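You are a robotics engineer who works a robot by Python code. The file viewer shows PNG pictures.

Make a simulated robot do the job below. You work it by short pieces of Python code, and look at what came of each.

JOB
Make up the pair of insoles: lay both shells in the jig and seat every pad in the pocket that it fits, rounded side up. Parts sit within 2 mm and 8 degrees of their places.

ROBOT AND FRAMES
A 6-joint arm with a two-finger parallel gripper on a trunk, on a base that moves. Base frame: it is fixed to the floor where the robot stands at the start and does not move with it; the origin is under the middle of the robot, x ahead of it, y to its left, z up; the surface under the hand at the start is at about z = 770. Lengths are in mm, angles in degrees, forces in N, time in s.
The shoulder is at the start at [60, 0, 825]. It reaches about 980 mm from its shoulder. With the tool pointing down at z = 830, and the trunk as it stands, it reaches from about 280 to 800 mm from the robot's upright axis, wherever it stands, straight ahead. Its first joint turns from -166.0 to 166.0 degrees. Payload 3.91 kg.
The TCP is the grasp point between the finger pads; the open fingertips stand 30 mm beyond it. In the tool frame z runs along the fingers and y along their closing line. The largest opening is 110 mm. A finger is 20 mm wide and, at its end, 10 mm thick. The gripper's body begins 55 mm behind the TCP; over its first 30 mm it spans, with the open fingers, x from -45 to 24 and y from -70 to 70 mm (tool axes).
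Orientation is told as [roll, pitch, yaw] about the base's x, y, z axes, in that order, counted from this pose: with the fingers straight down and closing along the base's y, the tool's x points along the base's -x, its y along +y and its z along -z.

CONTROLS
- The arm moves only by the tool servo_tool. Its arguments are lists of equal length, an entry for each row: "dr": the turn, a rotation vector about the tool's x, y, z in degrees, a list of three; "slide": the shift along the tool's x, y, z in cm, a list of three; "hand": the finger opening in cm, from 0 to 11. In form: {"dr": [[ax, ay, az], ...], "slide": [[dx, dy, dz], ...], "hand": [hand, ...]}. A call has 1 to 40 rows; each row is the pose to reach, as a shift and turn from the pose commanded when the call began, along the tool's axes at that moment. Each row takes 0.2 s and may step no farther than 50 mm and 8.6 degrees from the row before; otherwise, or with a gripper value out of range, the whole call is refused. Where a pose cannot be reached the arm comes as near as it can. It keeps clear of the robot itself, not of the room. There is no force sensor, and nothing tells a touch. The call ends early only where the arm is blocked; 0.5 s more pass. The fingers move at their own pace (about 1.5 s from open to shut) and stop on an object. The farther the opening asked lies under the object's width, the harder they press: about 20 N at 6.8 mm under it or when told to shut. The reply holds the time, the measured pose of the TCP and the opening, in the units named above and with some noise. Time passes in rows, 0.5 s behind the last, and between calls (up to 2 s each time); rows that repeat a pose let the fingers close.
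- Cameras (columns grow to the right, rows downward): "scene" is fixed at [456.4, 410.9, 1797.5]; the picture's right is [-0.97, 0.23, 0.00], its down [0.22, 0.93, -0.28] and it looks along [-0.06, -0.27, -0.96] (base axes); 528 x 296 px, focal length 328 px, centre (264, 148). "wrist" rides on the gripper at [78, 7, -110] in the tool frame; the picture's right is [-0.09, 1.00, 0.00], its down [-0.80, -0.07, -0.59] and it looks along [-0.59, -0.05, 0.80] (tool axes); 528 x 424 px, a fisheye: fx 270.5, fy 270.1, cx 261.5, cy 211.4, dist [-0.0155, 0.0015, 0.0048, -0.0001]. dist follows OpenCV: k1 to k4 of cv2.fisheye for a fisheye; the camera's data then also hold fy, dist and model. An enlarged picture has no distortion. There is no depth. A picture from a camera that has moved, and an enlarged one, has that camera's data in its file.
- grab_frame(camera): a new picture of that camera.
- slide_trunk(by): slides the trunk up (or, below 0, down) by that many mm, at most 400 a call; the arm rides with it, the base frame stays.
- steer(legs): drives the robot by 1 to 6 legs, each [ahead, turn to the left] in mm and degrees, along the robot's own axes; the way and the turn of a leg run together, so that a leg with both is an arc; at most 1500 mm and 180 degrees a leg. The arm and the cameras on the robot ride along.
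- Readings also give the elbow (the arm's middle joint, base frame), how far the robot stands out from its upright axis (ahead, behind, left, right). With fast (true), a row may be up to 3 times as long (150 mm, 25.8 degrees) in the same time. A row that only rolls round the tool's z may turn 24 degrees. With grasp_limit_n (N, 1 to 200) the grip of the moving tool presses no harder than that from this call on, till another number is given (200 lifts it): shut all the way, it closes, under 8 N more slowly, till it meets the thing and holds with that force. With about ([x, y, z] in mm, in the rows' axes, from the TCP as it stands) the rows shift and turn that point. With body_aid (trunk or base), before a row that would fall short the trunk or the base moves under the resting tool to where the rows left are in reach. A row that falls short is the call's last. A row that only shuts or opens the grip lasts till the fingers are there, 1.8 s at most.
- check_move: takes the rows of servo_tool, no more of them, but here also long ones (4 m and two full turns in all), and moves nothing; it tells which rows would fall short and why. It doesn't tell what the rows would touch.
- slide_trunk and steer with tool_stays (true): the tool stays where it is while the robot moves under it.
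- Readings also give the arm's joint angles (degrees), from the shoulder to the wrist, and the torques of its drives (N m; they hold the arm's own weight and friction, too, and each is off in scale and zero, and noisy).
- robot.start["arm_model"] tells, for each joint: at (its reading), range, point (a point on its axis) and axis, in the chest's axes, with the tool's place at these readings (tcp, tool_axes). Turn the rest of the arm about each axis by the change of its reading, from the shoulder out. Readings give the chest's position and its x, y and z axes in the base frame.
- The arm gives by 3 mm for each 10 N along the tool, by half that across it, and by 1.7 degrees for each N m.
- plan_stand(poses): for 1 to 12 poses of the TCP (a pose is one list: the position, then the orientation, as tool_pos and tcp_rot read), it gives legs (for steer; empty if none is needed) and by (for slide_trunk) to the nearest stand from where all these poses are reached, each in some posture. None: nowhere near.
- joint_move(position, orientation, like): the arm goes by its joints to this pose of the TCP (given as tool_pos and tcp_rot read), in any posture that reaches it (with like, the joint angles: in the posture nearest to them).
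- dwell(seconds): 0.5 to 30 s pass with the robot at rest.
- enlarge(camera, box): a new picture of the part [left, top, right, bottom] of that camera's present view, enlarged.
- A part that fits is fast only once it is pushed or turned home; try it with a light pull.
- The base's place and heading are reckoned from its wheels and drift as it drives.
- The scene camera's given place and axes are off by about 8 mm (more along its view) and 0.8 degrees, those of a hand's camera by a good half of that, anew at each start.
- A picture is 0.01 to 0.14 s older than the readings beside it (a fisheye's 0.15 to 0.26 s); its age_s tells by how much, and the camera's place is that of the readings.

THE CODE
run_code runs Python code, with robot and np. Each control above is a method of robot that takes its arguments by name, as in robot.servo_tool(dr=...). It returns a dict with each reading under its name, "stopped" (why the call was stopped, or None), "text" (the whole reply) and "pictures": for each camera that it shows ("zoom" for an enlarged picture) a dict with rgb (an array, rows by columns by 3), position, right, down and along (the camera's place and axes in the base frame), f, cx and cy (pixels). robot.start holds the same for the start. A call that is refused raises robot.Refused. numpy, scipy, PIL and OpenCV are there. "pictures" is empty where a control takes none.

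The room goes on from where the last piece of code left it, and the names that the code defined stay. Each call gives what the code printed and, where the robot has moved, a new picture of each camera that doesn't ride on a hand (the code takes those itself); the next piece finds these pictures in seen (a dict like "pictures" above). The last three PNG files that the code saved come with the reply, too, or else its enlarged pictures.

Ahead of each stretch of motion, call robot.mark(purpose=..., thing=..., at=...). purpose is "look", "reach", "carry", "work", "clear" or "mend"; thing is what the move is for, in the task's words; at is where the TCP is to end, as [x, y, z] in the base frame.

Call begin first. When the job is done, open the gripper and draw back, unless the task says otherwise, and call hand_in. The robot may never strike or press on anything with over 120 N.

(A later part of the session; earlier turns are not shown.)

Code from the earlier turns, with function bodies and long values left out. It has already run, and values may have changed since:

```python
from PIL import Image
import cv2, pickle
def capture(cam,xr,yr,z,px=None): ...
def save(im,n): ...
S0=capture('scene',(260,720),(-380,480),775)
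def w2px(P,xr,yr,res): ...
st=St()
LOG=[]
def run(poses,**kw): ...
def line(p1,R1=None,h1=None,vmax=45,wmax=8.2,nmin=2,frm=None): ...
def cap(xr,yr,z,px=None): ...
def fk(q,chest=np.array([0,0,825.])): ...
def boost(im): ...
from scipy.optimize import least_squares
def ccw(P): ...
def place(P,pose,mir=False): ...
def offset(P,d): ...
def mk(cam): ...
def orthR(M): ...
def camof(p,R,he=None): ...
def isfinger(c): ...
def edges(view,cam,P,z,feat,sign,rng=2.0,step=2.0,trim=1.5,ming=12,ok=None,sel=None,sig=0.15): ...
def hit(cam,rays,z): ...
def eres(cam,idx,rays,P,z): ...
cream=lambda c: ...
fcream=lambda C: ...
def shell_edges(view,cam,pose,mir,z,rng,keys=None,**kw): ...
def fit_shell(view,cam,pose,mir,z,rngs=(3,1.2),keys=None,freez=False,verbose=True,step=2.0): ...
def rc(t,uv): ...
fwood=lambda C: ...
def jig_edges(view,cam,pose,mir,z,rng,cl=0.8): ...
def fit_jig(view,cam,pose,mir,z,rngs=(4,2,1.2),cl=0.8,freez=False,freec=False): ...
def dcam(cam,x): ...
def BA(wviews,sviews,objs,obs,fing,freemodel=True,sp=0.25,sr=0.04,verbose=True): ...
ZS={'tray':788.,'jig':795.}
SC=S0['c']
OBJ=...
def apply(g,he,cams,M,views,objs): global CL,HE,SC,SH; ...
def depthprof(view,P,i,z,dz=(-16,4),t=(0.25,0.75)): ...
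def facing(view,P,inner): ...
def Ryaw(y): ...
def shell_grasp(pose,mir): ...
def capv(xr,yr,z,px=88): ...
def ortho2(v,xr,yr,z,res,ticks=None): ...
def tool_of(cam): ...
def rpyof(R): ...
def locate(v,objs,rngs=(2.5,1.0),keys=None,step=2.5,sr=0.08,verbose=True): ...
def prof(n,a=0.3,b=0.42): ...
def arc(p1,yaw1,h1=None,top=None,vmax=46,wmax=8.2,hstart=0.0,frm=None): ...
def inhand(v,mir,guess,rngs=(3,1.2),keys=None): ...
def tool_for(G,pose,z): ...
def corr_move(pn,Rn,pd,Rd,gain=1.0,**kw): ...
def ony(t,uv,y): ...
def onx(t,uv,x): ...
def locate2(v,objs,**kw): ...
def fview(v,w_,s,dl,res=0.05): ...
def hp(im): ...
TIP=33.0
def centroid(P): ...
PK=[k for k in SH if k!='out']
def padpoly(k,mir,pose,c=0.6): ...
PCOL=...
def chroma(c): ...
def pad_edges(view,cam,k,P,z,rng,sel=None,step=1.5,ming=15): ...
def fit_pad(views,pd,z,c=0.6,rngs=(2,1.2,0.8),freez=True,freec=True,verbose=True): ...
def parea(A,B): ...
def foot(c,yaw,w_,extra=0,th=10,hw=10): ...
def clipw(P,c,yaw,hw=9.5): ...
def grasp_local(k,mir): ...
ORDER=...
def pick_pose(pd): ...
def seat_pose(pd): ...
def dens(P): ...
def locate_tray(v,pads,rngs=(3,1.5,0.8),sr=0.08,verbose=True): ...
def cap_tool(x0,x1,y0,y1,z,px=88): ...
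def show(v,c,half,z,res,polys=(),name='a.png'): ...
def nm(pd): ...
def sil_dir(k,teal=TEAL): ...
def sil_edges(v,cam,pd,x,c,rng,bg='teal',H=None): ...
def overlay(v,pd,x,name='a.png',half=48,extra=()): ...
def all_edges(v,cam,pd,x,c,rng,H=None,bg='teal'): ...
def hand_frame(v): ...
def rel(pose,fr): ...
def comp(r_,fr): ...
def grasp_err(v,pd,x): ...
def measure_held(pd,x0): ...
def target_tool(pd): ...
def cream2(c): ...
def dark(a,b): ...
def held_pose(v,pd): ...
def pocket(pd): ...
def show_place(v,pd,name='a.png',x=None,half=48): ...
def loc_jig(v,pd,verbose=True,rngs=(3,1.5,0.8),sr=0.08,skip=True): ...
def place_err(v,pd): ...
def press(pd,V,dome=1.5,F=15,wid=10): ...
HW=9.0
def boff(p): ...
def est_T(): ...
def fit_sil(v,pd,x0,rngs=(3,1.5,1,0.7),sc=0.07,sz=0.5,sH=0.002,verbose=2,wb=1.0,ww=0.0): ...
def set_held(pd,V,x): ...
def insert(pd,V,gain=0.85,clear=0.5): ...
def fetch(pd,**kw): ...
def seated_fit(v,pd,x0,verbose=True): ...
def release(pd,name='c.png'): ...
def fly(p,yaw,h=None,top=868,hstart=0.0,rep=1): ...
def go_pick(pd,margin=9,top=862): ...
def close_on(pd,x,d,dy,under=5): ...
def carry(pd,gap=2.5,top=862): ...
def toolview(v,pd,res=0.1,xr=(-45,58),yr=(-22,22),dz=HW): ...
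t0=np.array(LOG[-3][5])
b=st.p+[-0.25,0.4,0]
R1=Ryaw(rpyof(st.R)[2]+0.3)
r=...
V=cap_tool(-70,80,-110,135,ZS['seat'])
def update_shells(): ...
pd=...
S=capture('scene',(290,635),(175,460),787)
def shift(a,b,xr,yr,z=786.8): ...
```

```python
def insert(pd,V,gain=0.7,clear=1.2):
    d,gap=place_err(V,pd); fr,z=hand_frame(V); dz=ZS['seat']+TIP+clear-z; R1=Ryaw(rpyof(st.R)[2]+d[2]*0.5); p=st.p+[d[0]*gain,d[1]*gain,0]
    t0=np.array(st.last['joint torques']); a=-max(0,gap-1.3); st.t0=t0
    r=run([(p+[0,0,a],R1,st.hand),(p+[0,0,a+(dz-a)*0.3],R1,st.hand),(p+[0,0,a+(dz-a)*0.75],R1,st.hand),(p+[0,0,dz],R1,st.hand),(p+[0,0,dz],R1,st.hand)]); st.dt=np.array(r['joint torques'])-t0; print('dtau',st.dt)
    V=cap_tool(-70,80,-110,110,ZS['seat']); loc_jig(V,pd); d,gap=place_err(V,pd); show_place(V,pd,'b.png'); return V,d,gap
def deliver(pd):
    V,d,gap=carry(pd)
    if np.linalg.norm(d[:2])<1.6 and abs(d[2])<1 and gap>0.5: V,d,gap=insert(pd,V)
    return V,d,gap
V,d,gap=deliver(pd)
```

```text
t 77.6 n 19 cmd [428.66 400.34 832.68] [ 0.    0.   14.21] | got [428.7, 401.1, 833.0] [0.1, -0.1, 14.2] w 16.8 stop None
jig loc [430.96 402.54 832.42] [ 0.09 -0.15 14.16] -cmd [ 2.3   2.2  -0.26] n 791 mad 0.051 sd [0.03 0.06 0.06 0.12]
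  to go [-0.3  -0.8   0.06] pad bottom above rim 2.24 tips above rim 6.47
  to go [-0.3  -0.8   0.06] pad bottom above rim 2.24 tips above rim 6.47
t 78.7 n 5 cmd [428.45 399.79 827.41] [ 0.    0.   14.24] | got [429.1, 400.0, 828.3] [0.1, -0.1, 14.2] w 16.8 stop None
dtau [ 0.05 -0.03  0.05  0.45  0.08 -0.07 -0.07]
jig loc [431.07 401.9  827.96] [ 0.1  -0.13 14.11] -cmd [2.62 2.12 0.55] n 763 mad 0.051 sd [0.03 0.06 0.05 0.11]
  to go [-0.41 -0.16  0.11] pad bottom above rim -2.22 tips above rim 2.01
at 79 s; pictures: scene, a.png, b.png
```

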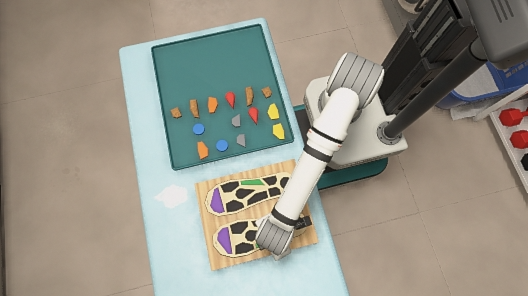

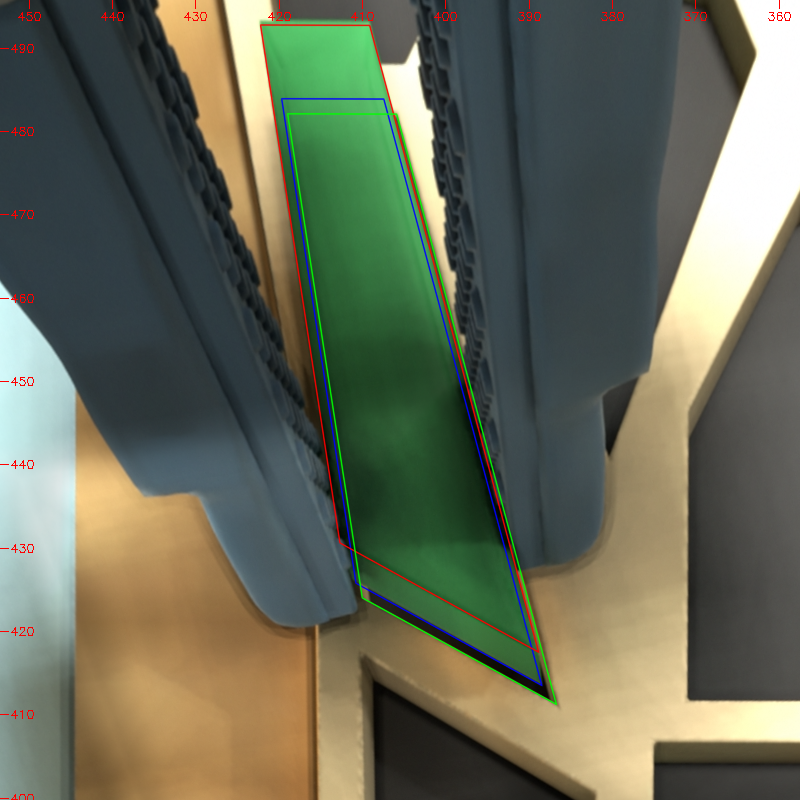

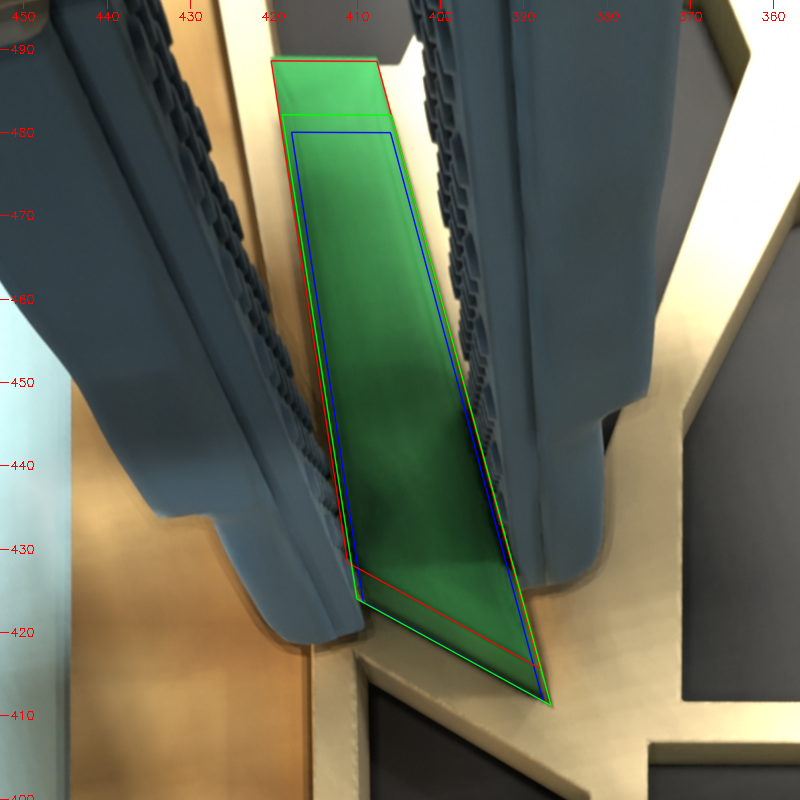

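```python
BJ=np.array([2.2,1.9,-0.3]); BT=np.array([1.3,0.6,0.0])
def fetch(pd,**kw):
    V,x,d,dy=go_pick(pd,**kw); overlay(V,pd,x,'f.png')
    if np.linalg.norm(d)<3.5 and abs(dy)<3:
        V,x=close_on(pd,x,d,dy); overlay(V,pd,x,'f.png'); w_=grasp_local(pd['k'],pd['mir'])[2]
        return abs(st.last['grip_width']-w_+1)<1.2 and 2.5<pd['dz']-TIP<6 and abs(x[4]-0.5)<0.2
    return False
def sheet(names,out='s.png'):
    save(np.hstack([cv2.resize(np.array(Image.open(n)),(660,660),interpolation=cv2.INTER_AREA) for n in names]),out)
def cycle(n,**kw):
    global pd,V,d,gap
    if not release(pd): print('CHECK release'); return
    pd=ORDER[n]
    if not fetch(pd,**kw): print('CHECK fetch'); return
    update_shells(); V,d,gap=deliver(pd)
    for f in('c.png','f.png','b.png' if gap<0.5 else 'a.png'): Image.open(f).copy().save('o_'+f)
cycle(4)
```

```text
t 79.5 n 2 cmd [428.45 399.79 827.41] [ 0.    0.   14.24] | got [429.3, 399.9, 828.2] [-0.1, -0.1, 14.3] w 23.0 stop None
jig loc [431.09 401.54 827.27] [-0.12 -0.09 14.13] -cmd [ 2.65  1.76 -0.14] n 760 mad 0.040 sd [0.03 0.06 0.05 0.11]
seated left green side pad off [-0.18 -0.08  0.09] wall top above rim 1.52 n 153 mad 0.052
t 84.1 n 22 cmd [449.69  14.09 810.6 ] [   0.      0.   -101.49] | got [449.6, 15.0, 810.5] [-0.2, 0.0, -101.4] w 36.0 stop None
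grey False [449.04  15.23 -99.76 773.15   0.47   9.  ] sd [0.06 0.21 0.21 0.38 0.05] b1:12:-0.01 b2:14:-0.03 t0:16:0.09 t3:42:0.05 t4:29:-0.04 w1:12:0.28 w2:14:0.49
   pad - expected [-0.4  -0.7  -0.13 -0.05]
grasp err [-0.5  -1.01 -0.01] -0.22
t 85.1 n 2 cmd [449.69  14.09 810.6 ] [   0.      0.   -101.49] | got [449.7, 15.0, 810.0] [-0.2, 0.0, -101.4] w 25.8 stop None
grey False [449.12  15.27 -99.99 773.18   0.5    9.  ] sd [0.06 0.21 0.2  0.38 0.05] b1:12:0.03 b2:14:-0.01 t0:2:-0.44 t3:23:0.02 t4:29:0.00 w1:12:0.34 w2:14:0.48
held rel [ 0.09 -1.9   1.41] free wall 3.91
model w 26.6
shell R vs bed [-0.79  0.72  0.1 ] 603
shell L vs bed [-0.85 -0.67 -0.15] 604
t 89.4 n 21 cmd [389.2  236.44 832.66] [ 0.    0.   -0.78] | got [388.9, 236.2, 832.7] [0.1, -0.1, -0.8] w 25.8 stop None
jig loc [391.69 237.29 832.28] [ 0.09 -0.08 -0.95] -cmd [ 2.48  0.85 -0.38] n 466 mad 0.079 sd [0.05 0.1  0.07 0.19]
  to go [-0.28  1.05  0.17] pad bottom above rim 2.42 tips above rim 6.33
  to go [-0.28  1.05  0.17] pad bottom above rim 2.42 tips above rim 6.33
t 90.5 n 5 cmd [389.   237.18 827.53] [ 0.   0.  -0.7] | got [389.9, 237.8, 828.4] [0.1, -0.1, -0.8] w 25.8 stop None
dtau [ 0.51  0.77  0.08  0.51  0.16  0.23 -0.06]
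jig loc [391.37 238.7  828.25] [ 0.09 -0.09 -0.96] -cmd [2.37 1.52 0.72] n 448 mad 0.088 sd [0.05 0.09 0.07 0.18]
  to go [ 0.03 -0.36  0.17] pad bottom above rim -1.61 tips above rim 2.30
at 91 s; pictures: scene, o_c.png, o_f.png, o_b.png
```

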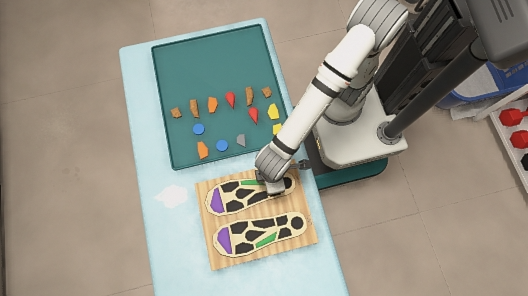

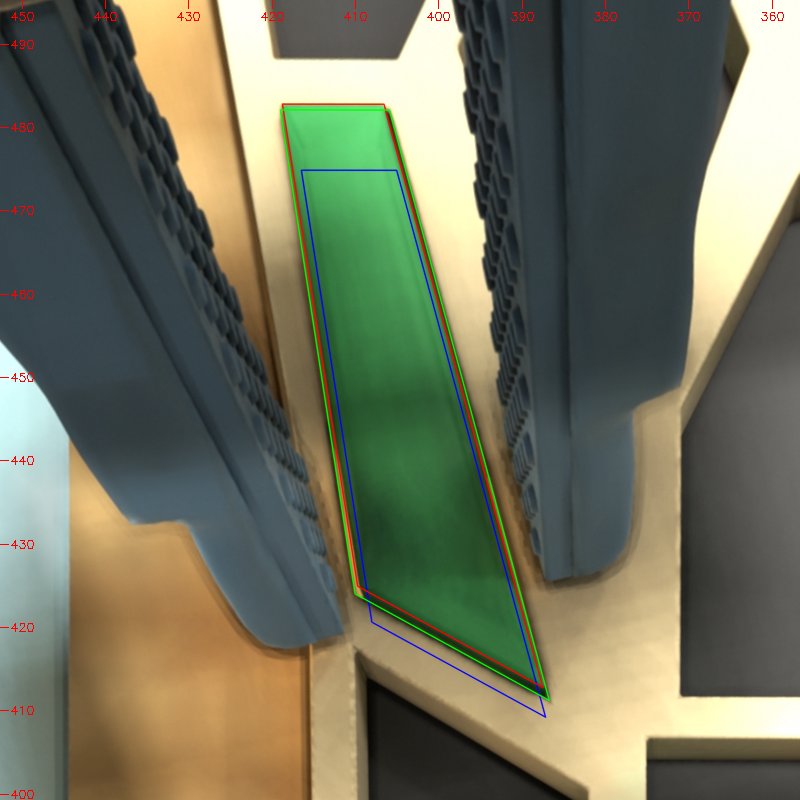

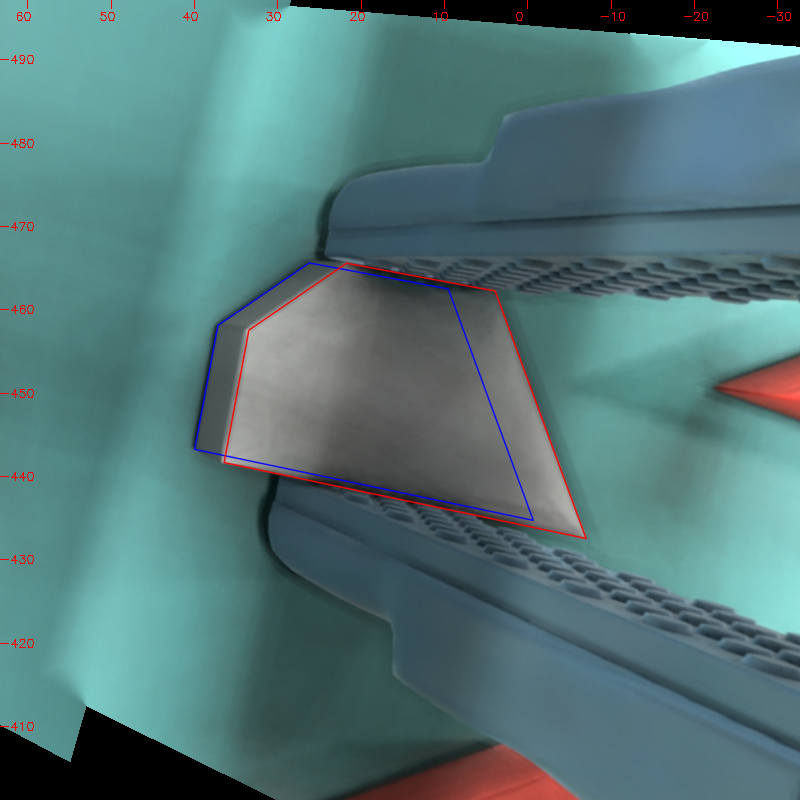

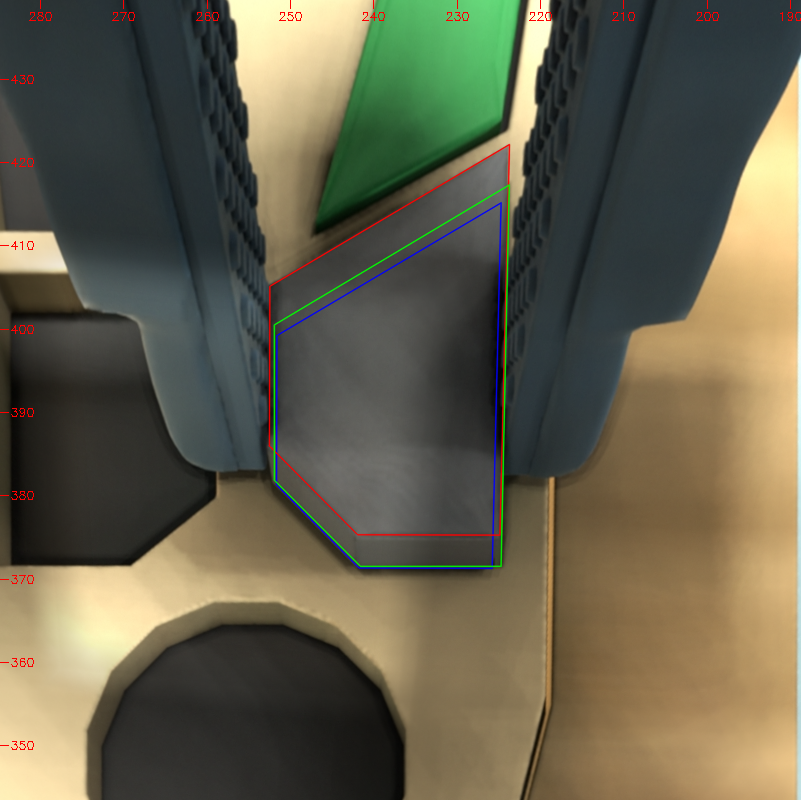

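```python
WOTHER=0.25
cycle(5)
```

```text
t 91.3 n 2 cmd [389.   237.18 827.53] [ 0.   0.  -0.7] | got [388.5, 237.2, 827.1] [0.0, -0.1, -0.8] w 31.8 stop None
jig loc [390.54 238.62 826.78] [-0.01 -0.05 -0.92] -cmd [ 1.53  1.44 -0.75] n 436 mad 0.067 sd [0.04 0.08 0.05 0.16]
seated right grey pad off [-0.12 -0.03  0.37] wall top above rim 2.42 n 97 mad 0.170
t 94.6 n 16 cmd [449.43  83.87 810.6 ] [ 0.    0.   81.07] | got [448.9, 83.5, 810.1] [0.1, 0.0, 81.3] w 35.8 stop None
grey True [448.65  83.67  79.37 772.16   0.62   9.  ] sd [0.05 0.21 0.23 0.39 0.05] b1:14:-0.10 b2:12:0.00 t0:42:0.02 t3:16:0.06 t4:29:-0.12 w1:3:0.58 w2:12:0.53
   pad - expected [-0.18 -0.18  0.16 -1.04]
grasp err [-0.03 -0.16 -0.98] -0.07
t 95.6 n 3 cmd [449.43  83.87 809.62] [ 0.    0.   81.07] | got [448.9, 83.5, 809.8] [0.1, 0.1, 81.3] w 25.6 stop None
grey True [448.61  84.    79.81 772.7    0.57   9.  ] sd [0.06 0.21 0.19 0.39 0.05] b1:14:-0.05 b2:12:0.04 t0:19:0.01 t3:2:-0.30 t4:29:-0.02 w2:12:0.55
held rel [-0.71  1.77 -1.49] free wall 4.13
model w 26.6
shell R vs bed [-0.79  0.68  0.09] 606
shell L vs bed [-0.85 -0.67 -0.15] 605
t 99.1 n 17 cmd [390.16 393.91 832.88] [0.   0.   0.69] | got [391.1, 394.8, 834.5] [0.1, 0.0, 0.7] w 25.6 stop None
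jig loc [392.61 396.36 833.64] [0.07 0.02 0.76] -cmd [2.46 2.45 0.77] n 412 mad 0.051 sd [0.04 0.09 0.06 0.18]
  to go [-0.26 -0.55 -0.07] pad bottom above rim 3.57 tips above rim 7.69
  to go [-0.26 -0.55 -0.07] pad bottom above rim 3.57 tips above rim 7.69
t 100.2 n 5 cmd [389.98 393.52 826.38] [0.   0.   0.66] | got [390.0, 394.3, 827.9] [0.1, 0.0, 0.7] w 25.6 stop None
dtau [-0.45  0.72  0.07 -0.11 -0.1   0.09  0.1 ]
jig loc [392.61 395.58 826.86] [0.06 0.01 0.74] -cmd [2.63 2.06 0.47] n 391 mad 0.089 sd [0.04 0.09 0.06 0.17]
  to go [-0.25  0.23 -0.05] pad bottom above rim -3.22 tips above rim 0.91
at 100 s; pictures: scene, o_c.png, o_f.png, o_b.png
```

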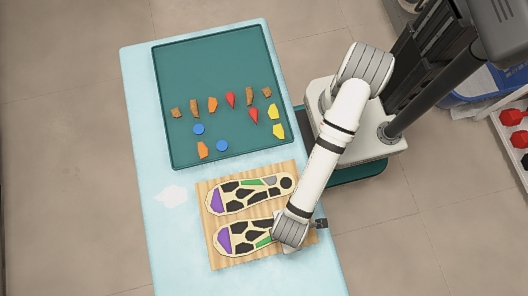

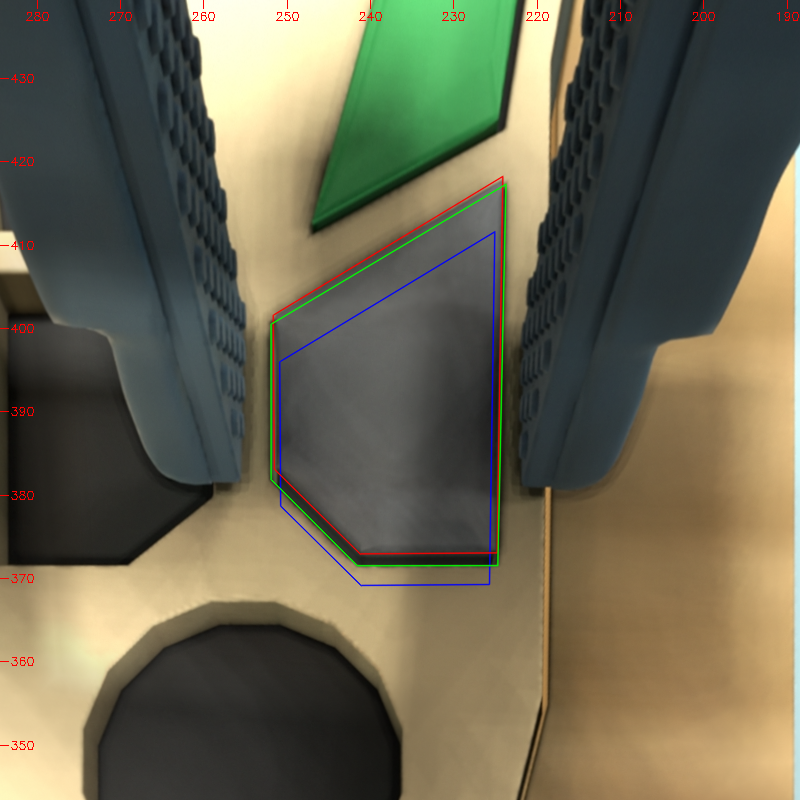

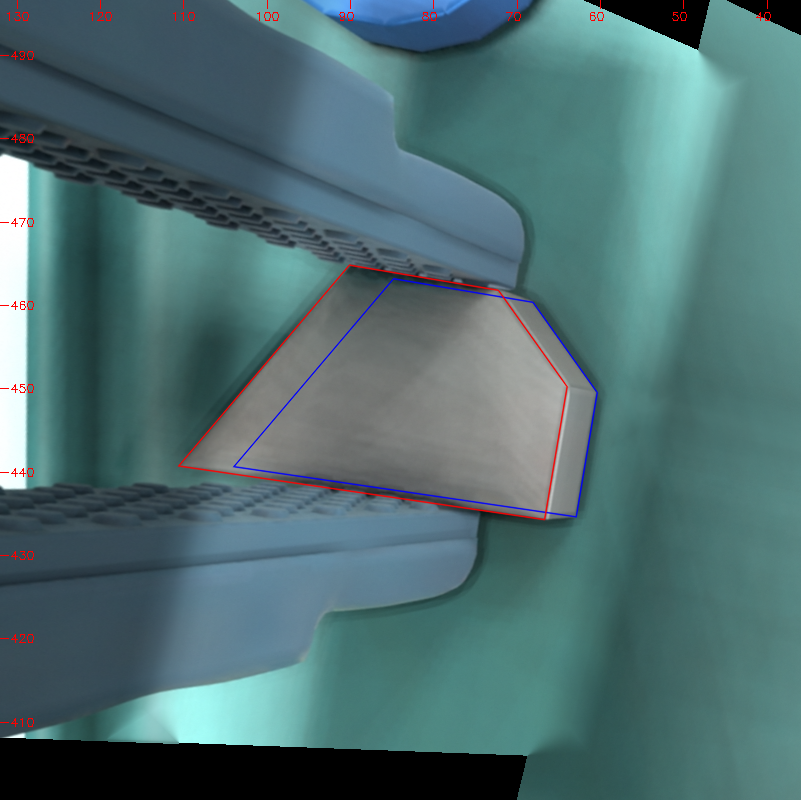

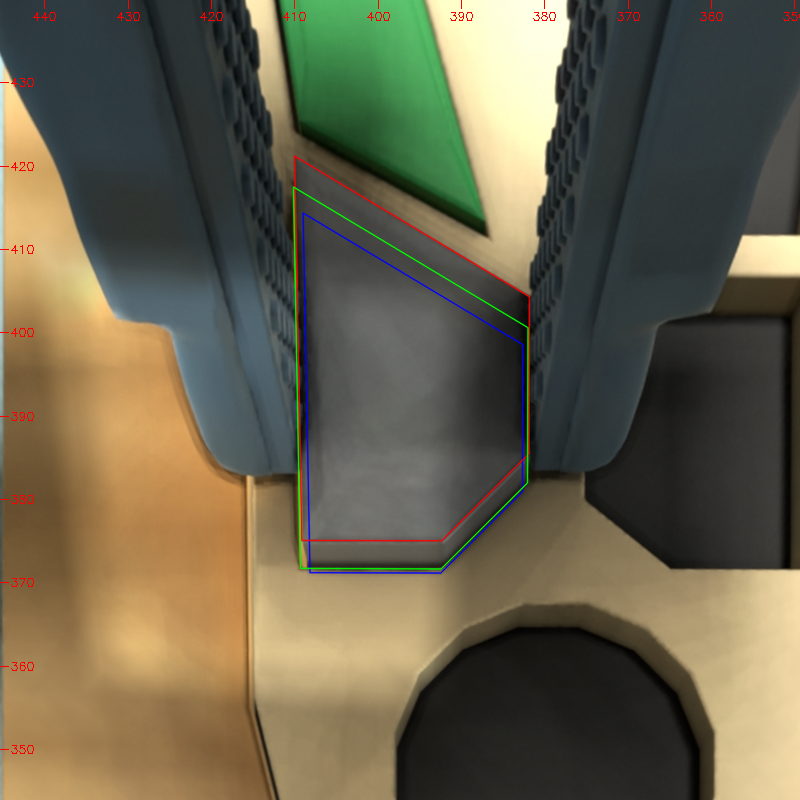

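```python
BT=np.array([1.5,0.8,0.3])
cycle(6)
```

```text
t 101.0 n 2 cmd [389.98 393.52 826.38] [0.   0.   0.66] | got [390.1, 394.3, 827.7] [0.1, 0.0, 0.7] w 31.9 stop None
jig loc [392.68 395.58 826.2 ] [0.05 0.01 0.74] -cmd [ 2.7   2.06 -0.18] n 384 mad 0.111 sd [0.04 0.08 0.06 0.17]
seated left grey pad off [-0.25 -0.32  0.17] wall top above rim 1.95 n 106 mad 0.054
t 104.7 n 17 cmd [323.31 -60.65 810.3 ] [ 0.    0.   11.95] | got [322.7, -59.6, 809.5] [0.2, 0.2, 11.6] w 42.7 stop None
scork False [327.51 -59.46 -77.53 773.15   0.53   9.  ] sd [0.23 0.07 0.26 0.39 0.05] b1:10:0.00 b2:24:-0.07 t0:14:0.05 t3:24:0.10 t4:32:-0.06 w1:7:0.14 w2:2:0.57
   pad - expected [ 1.16  0.77 -0.09 -0.05]
grasp err [1.58 0.47 0.13] 0.26
t 105.7 n 2 cmd [323.31 -60.65 810.3 ] [ 0.    0.   11.95] | got [322.7, -59.6, 809.1] [0.1, 0.3, 12.1] w 33.5 stop None
scork False [327.73 -59.62 -77.63 773.19   0.52   9.  ] sd [0.23 0.09 0.29 0.4  0.05] b1:7:0.02 b2:24:-0.06 t0:14:0.05 t3:20:0.13 t4:32:-0.05 w1:5:0.15
held rel [  3.2   -0.66 -89.73] free wall 4.01
model w 34.0
shell R vs bed [-0.79  0.67  0.09] 609
shell L vs bed [-0.83 -0.75 -0.09] 602
t 109.2 n 17 cmd [386.99 267.75 832.76] [ 0.    0.   90.35] | got [385.7, 269.8, 833.0] [-0.1, 0.2, 90.2] w 33.5 stop None
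jig loc [387.74 270.89 832.24] [-0.21  0.24 90.32] -cmd [ 0.75  3.13 -0.53] n 528 mad 0.040 sd [0.03 0.07 0.07 0.1 ]
  to go [ 1.45 -1.23  0.03] pad bottom above rim 2.27 tips above rim 6.29
at 109 s; pictures: scene, o_c.png, o_f.png, o_a.png
```

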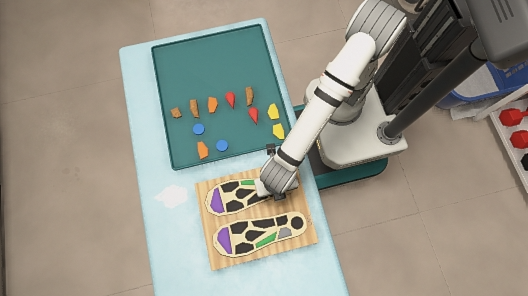

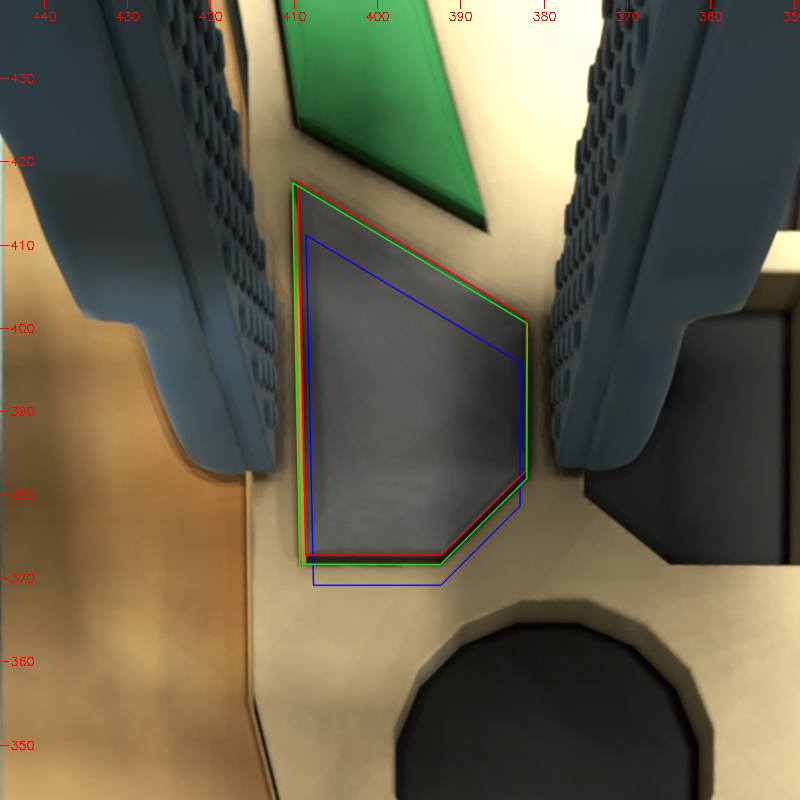

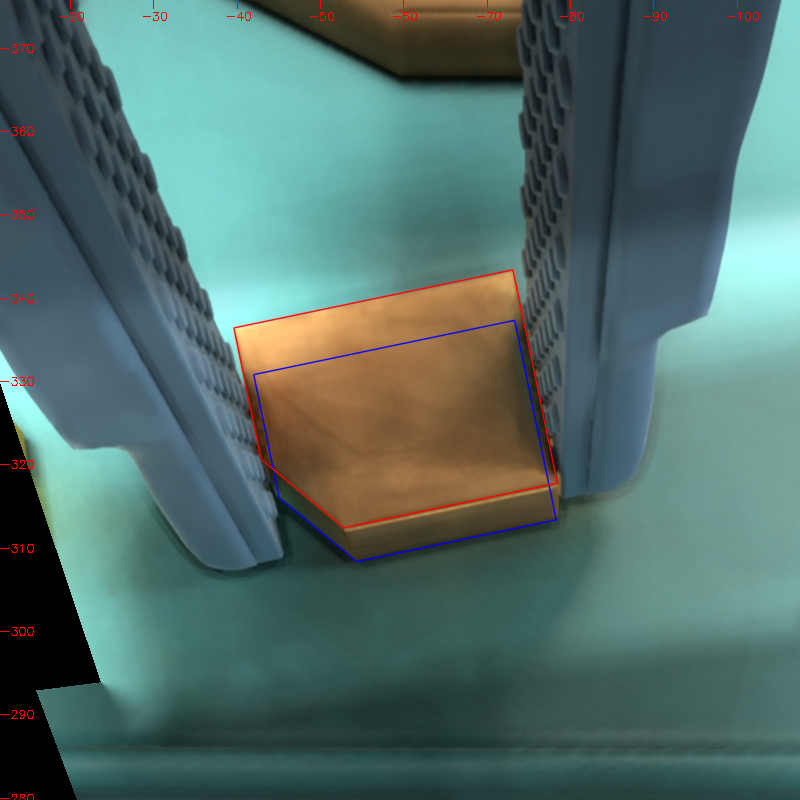

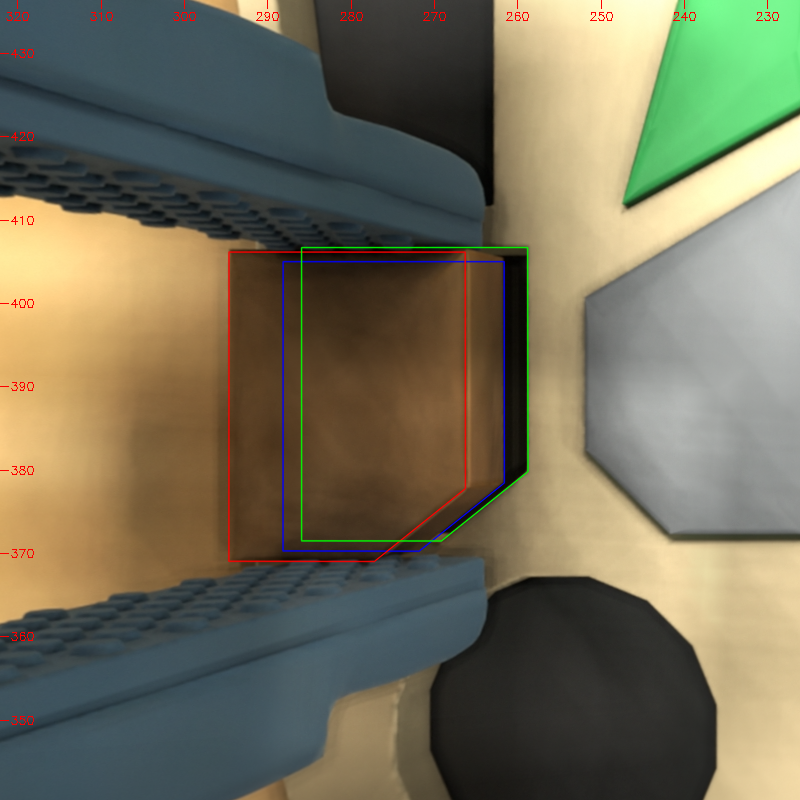

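```python
def trim(pd,V,gain=0.78):
    d,gap=place_err(V,pd); p1=st.p+[d[0]*gain,d[1]*gain,min(0,1.5-gap)]; R1=Ryaw(rpyof(st.R)[2]+d[2]*0.7)
    r=run([(p1,R1,st.hand)]*3)
    V=cap_tool(-70,80,-135,135,ZS['seat']); loc_jig(V,pd); d,gap=place_err(V,pd); show_place(V,pd); return V,d,gap
V,d,gap=trim(pd,V)
if np.linalg.norm(d[:2])<1.3: V,d,gap=insert(pd,V)
```

```text
to go [ 1.45 -1.23  0.03] pad bottom above rim 2.27 tips above rim 6.29
t 109.9 n 3 cmd [388.12 266.79 831.99] [ 0.    0.   90.37] | got [387.5, 267.9, 832.0] [-0.1, 0.2, 90.2] w 33.5 stop None
jig loc [388.94 269.15 831.77] [-0.17  0.25 90.28] -cmd [ 0.82  2.36 -0.22] n 503 mad 0.029 sd [0.03 0.07 0.07 0.1 ]
  to go [0.25 0.5  0.07] pad bottom above rim 1.80 tips above rim 5.82
  to go [0.25 0.5  0.07] pad bottom above rim 1.80 tips above rim 5.82
t 111.0 n 5 cmd [388.3  267.15 827.37] [ 0.    0.   90.41] | got [388.6, 268.2, 827.8] [-0.2, 0.2, 90.2] w 33.5 stop None
dtau [ 0.46  0.76 -0.06  1.27 -0.06  0.14 -0.01]
jig loc [390.11 269.82 828.33] [-0.25  0.23 90.21] -cmd [1.81 2.67 0.96] n 489 mad 0.028 sd [0.03 0.07 0.06 0.09]
  to go [-0.92 -0.16  0.14] pad bottom above rim -1.63 tips above rim 2.38
at 111 s; pictures: scene, a.png, b.png
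```

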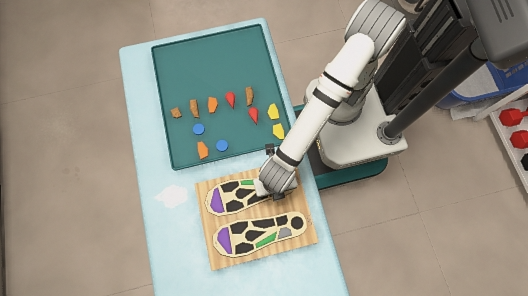

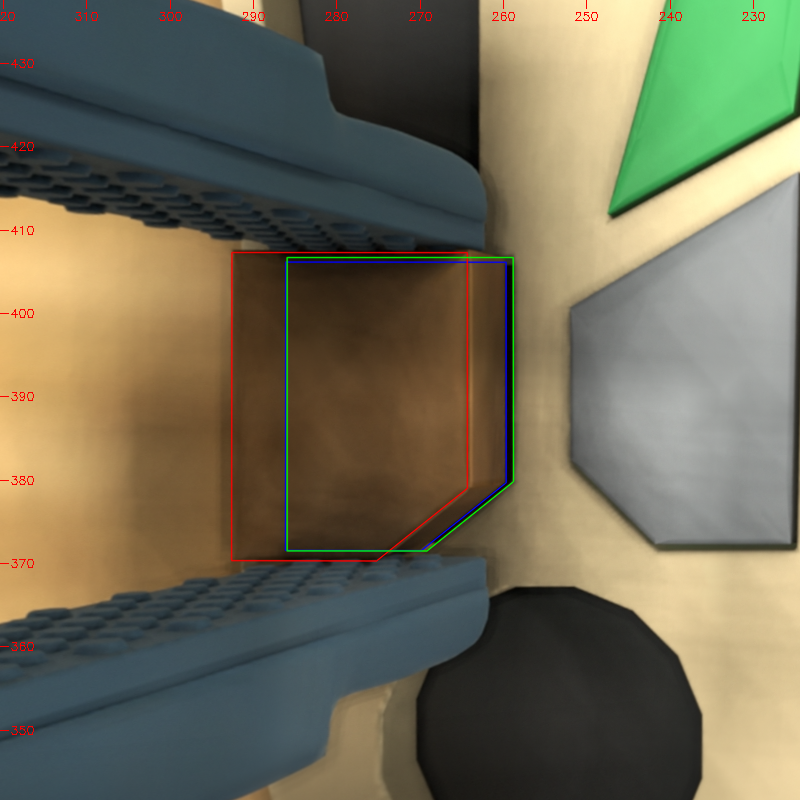

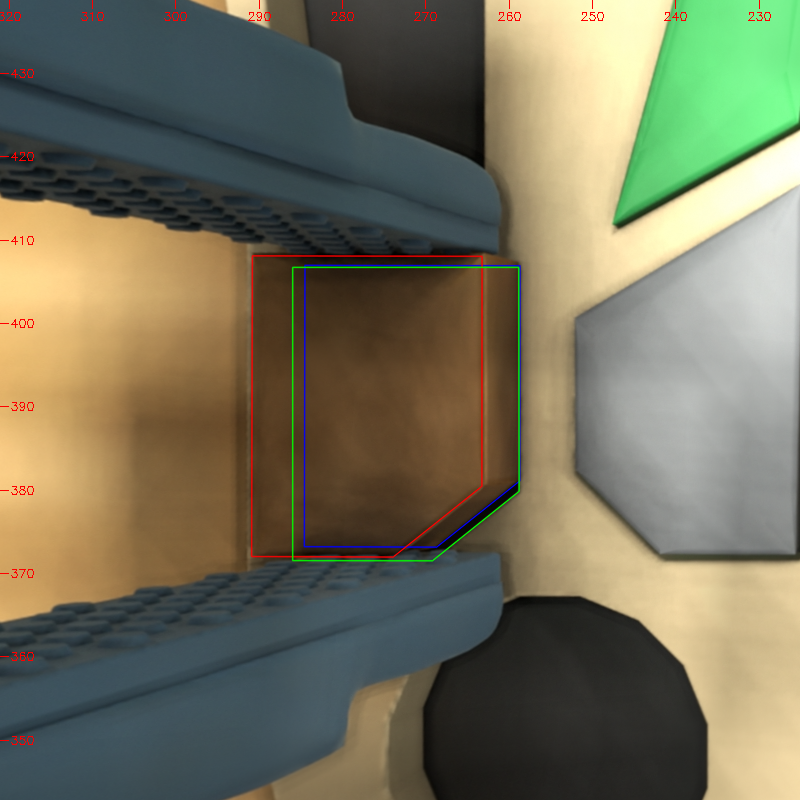

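```python
def nudge(pd,V,gain=0.7,lift=1.0,dz=0):
    d,gap=place_err(V,pd); b=st.p+[d[0]*gain,d[1]*gain,0]; R1=Ryaw(rpyof(st.R)[2]+d[2]*0.5)
    r=run([(b+[0,0,lift],R1,st.hand),(b+[0,0,dz],R1,st.hand),(b+[0,0,dz],R1,st.hand)]); st.dt=np.array(r['joint torques'])-st.t0; print('dtau',st.dt)
    V=cap_tool(-70,80,-110,110,ZS['seat']); loc_jig(V,pd); d,gap=place_err(V,pd); show_place(V,pd,'b.png'); return V,d,gap
V,d,gap=nudge(pd,V,lift=0.8)
```

```text
to go [-0.92 -0.16  0.14] pad bottom above rim -1.63 tips above rim 2.38
t 111.8 n 3 cmd [387.66 267.03 827.37] [ 0.    0.   90.48] | got [387.1, 267.5, 827.2] [-0.1, 0.2, 90.2] w 33.5 stop None
dtau [ 0.28  0.44  0.14  1.06  0.05  0.23 -0.13]
jig loc [389.17 270.2  827.95] [-0.25  0.21 90.37] -cmd [1.51 3.17 0.57] n 388 mad 0.026 sd [0.03 0.07 0.06 0.09]
  to go [ 0.02 -0.55 -0.02] pad bottom above rim -2.02 tips above rim 2.00
at 112 s; pictures: scene, b.png
```

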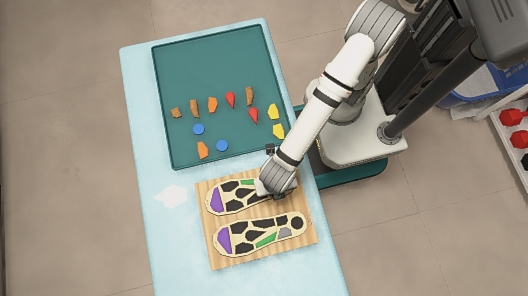

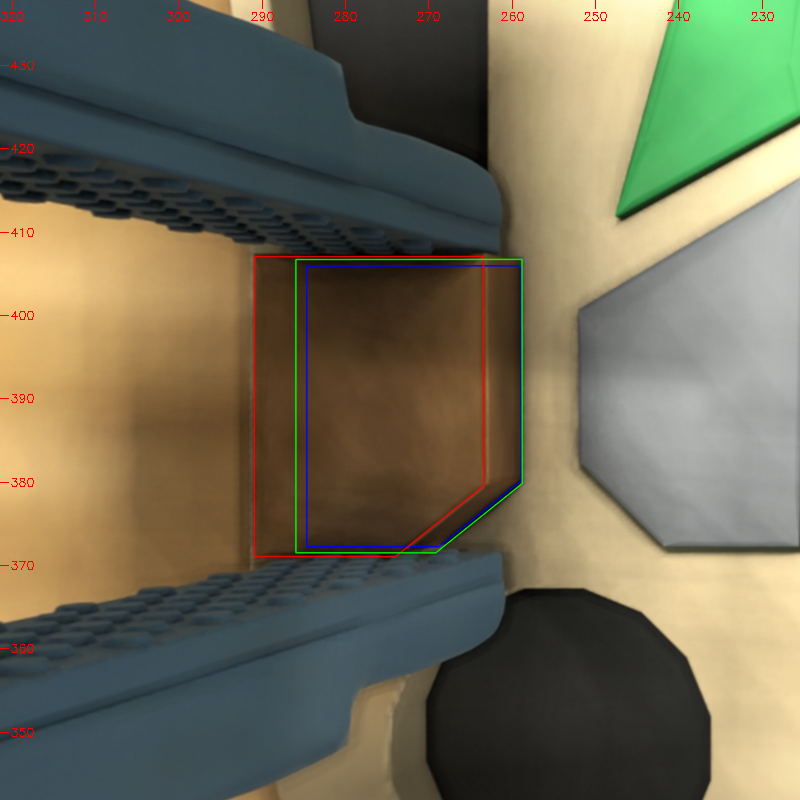

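```python
def deliver(pd):
    V,d,gap=carry(pd)
    if np.linalg.norm(d[:2])>1.4 and np.linalg.norm(d[:2])<4 and gap>0.5: V,d,gap=trim(pd,V,0.7)
    if np.linalg.norm(d[:2])<1.4 and abs(d[2])<1 and gap>0.3: V,d,gap=insert(pd,V,gain=0.6,clear=0.9)
    return V,d,gap
BJ=np.array([1.9,2.2,-0.2])
cycle(7)
```

```text
t 112.6 n 2 cmd [387.66 267.03 827.37] [ 0.    0.   90.48] | got [387.0, 267.4, 826.9] [-0.1, 0.2, 90.2] w 39.1 stop None
jig loc [388.67 270.14 826.8 ] [-0.2   0.23 90.36] -cmd [ 1.02  3.1  -0.57] n 382 mad 0.023 sd [0.03 0.07 0.06 0.09]
seated right small cork pad off [-0.67 -0.28 -0.75] wall top above rim 3.87 n 91 mad 0.091
CHECK release
at 113 s; pictures: scene, c.png
```

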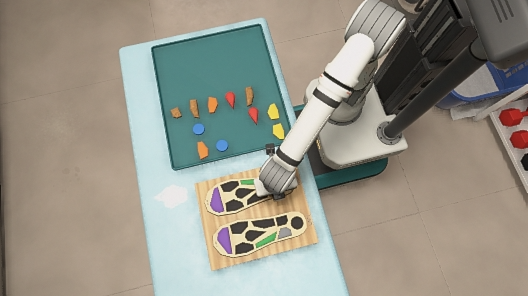

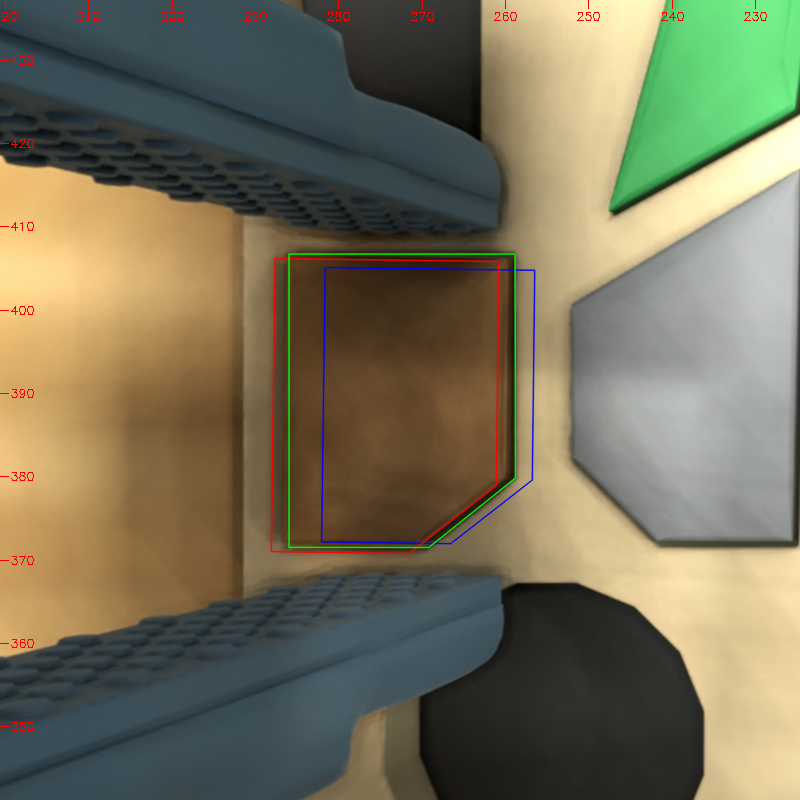

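```python
V=pd['Vs']; im=show(V,[389,272],24,ZS['seat'],0.05,name=None); im=boost(im); 
P=pocket(pd)
for q in w2px(P,(365,413),(248,296),0.05): cv2.circle(im,(int(q[0]),int(q[1])),3,(0,255,0),-1)
save(im,'a.png')
```

```text
at 113 s; pictures: a.png
```

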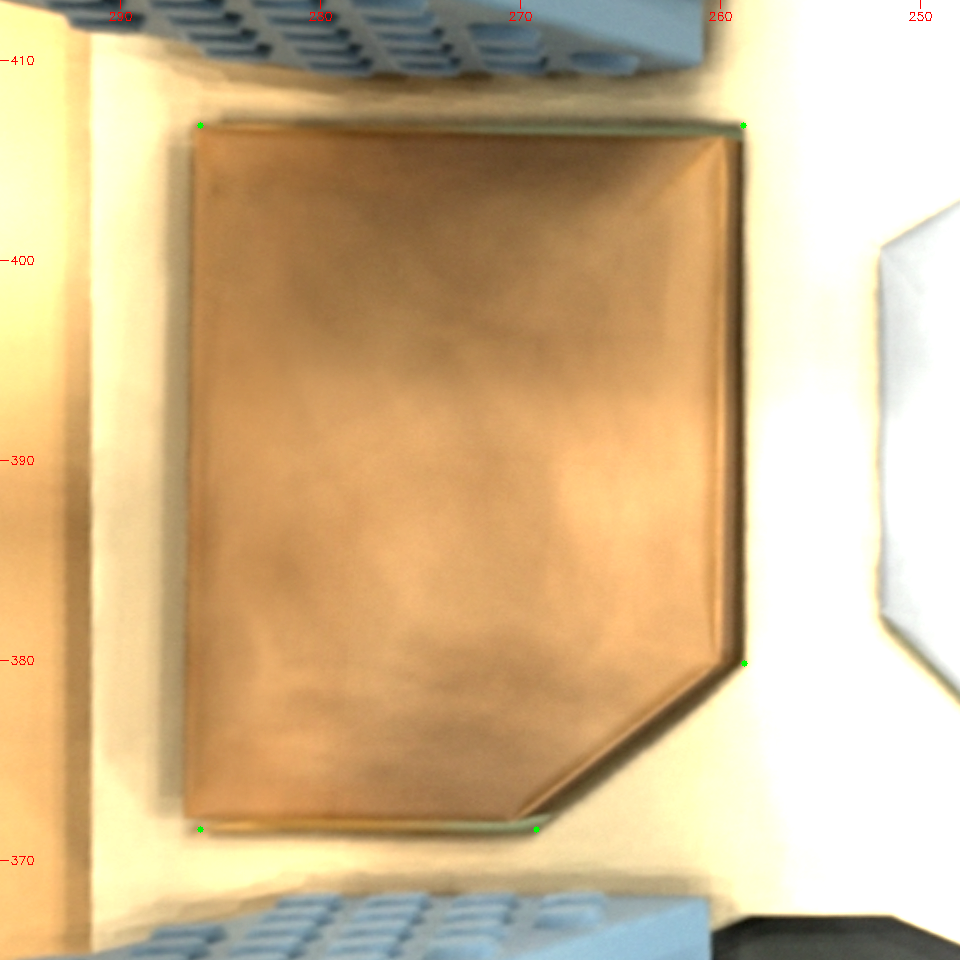

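```python
CREAM=np.array([200,180,135.])
def seated_fit(v,pd,x0,verbose=True):
    k=pd['k']; cam=v['c']; x=np.array(x0[:4]); pc=chroma(PCOL[k]); c0=0.55; sp=seat_pose(pd); nd=sil_dir(k,CREAM)
    for rng in(2.5,1.2,0.6):
        P=padpoly(k,pd['mir'],x[:3],c0); s,L=facing(v,P,False); lim={'red':-0.6,'lcork':-0.6}.get(k,-1.05)
        ok=lambda a,b:(np.linalg.norm(chroma(a)-pc,axis=-1)<0.2)&~(isfinger(b)&(k not in('blue','purple')))&~(isfinger(a)&(k not in('blue','purple')))
        E=edges(v,cam,P,x[3]+HW,lambda C:C@nd,1,rng,ok=ok,sel=list(np.where(s>lim)[0]),step=1.0,ming=5)
        def f(q):
            rr=eres(cam,E[0],E[1],padpoly(k,pd['mir'],q[:3],c0),q[3]+HW); cnt=np.bincount(E[0])[E[0]]
            return np.r_[np.sign(rr)*.2*np.sqrt(np.log1p((rr/.2)**2))/0.2/np.sqrt(np.maximum(cnt,8)),(q[:2]-sp[:2])/0.4,(q[2]-sp[2])/2,(q[3]-x0[3])/10]
        s_=least_squares(f,x); x=s_.x
    rr=eres(cam,E[0],E[1],padpoly(k,pd['mir'],x[:3],c0),x[3]+HW)
    if verbose: print('seated',nm(pd),'off',x[:3]-sp,'wall top above rim %.2f'%(x[3]+HW-ZS['seat']),'n',len(rr),'mad %.3f'%np.median(abs(rr)))
    return x
x=seated_fit(V,pd,np.r_[seat_pose(pd),ZS['seat']-7.0])
def rest(n,**kw):
    global pd,V,d,gap
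    pd=ORDER[n]
    if not fetch(pd,**kw): print('CHECK fetch'); return
    update_shells(); V,d,gap=deliver(pd)
    for f in('f.png','b.png' if gap<0.3 else 'a.png'): Image.open(f).copy().save('o_'+f)
if x[3]+HW-ZS['seat']<2.9: rest(7)
```

```text
seated right small cork pad off [-0.07 -0.19 -0.55] wall top above rim 1.95 n 104 mad 0.123
t 116.0 n 16 cmd [635.87 -61.43 810.3 ] [ 0.    0.   11.77] | got [635.0, -61.4, 810.5] [0.0, -0.2, 11.7] w 43.2 stop None
scork True [636.66 -61.12 -79.3  773.28   0.51   9.  ] sd [0.23 0.07 0.26 0.39 0.05] b4:32:-0.11 t0:24:0.08 t1:24:-0.07 t2:10:-0.01 t3:14:0.09 w4:5:0.51
   pad - expected [ 0.55  0.48 -0.46  0.08]
grasp err [ 1.02  0.3  -0.1 ] -0.39
t 117.0 n 2 cmd [635.87 -61.43 810.3 ] [ 0.    0.   11.77] | got [635.3, -61.4, 810.9] [0.0, -0.2, 11.7] w 33.4 stop None
scork True [637.03 -61.15 -78.82 773.16   0.51   9.  ] sd [0.23 0.08 0.26 0.39 0.05] b4:32:-0.00 t0:21:0.03 t1:24:0.00 t2:10:-0.01 t3:11:0.08 w4:3:-0.05
held rel [ -0.15  -0.67 -90.52] free wall 4.88
model w 34.0
shell R vs bed [-0.43 -0.91 -0.01] 589
shell L vs bed [-0.83 -0.75 -0.08] 604
t 120.9 n 19 cmd [387.34 358.9  833.53] [ 0.    0.   89.78] | got [386.8, 359.9, 833.1] [0.2, -0.4, 89.8] w 33.4 stop None
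jig loc [389.15 361.06 833.76] [ 0.09 -0.34 89.8 ] -cmd [1.8  2.16 0.23] n 563 mad 0.031 sd [0.03 0.08 0.07 0.09]
  to go [ 0.1   0.04 -0.02] pad bottom above rim 2.93 tips above rim 7.81
  to go [ 0.1   0.04 -0.02] pad bottom above rim 2.93 tips above rim 7.81
t 122.0 n 5 cmd [387.4  358.92 826.62] [ 0.    0.   89.77] | got [388.2, 360.0, 828.4] [0.2, -0.5, 89.6] w 33.4 stop None
dtau [ 0.93  1.9   0.01  2.87 -0.21  0.43 -0.13]
jig loc [389.36 361.49 828.67] [ 0.11 -0.38 89.75] -cmd [1.96 2.57 2.05] n 560 mad 0.039 sd [0.03 0.08 0.07 0.09]
  to go [-0.12 -0.4   0.03] pad bottom above rim -2.16 tips above rim 2.72
at 122 s; pictures: scene, b.png, o_f.png, o_b.png
```

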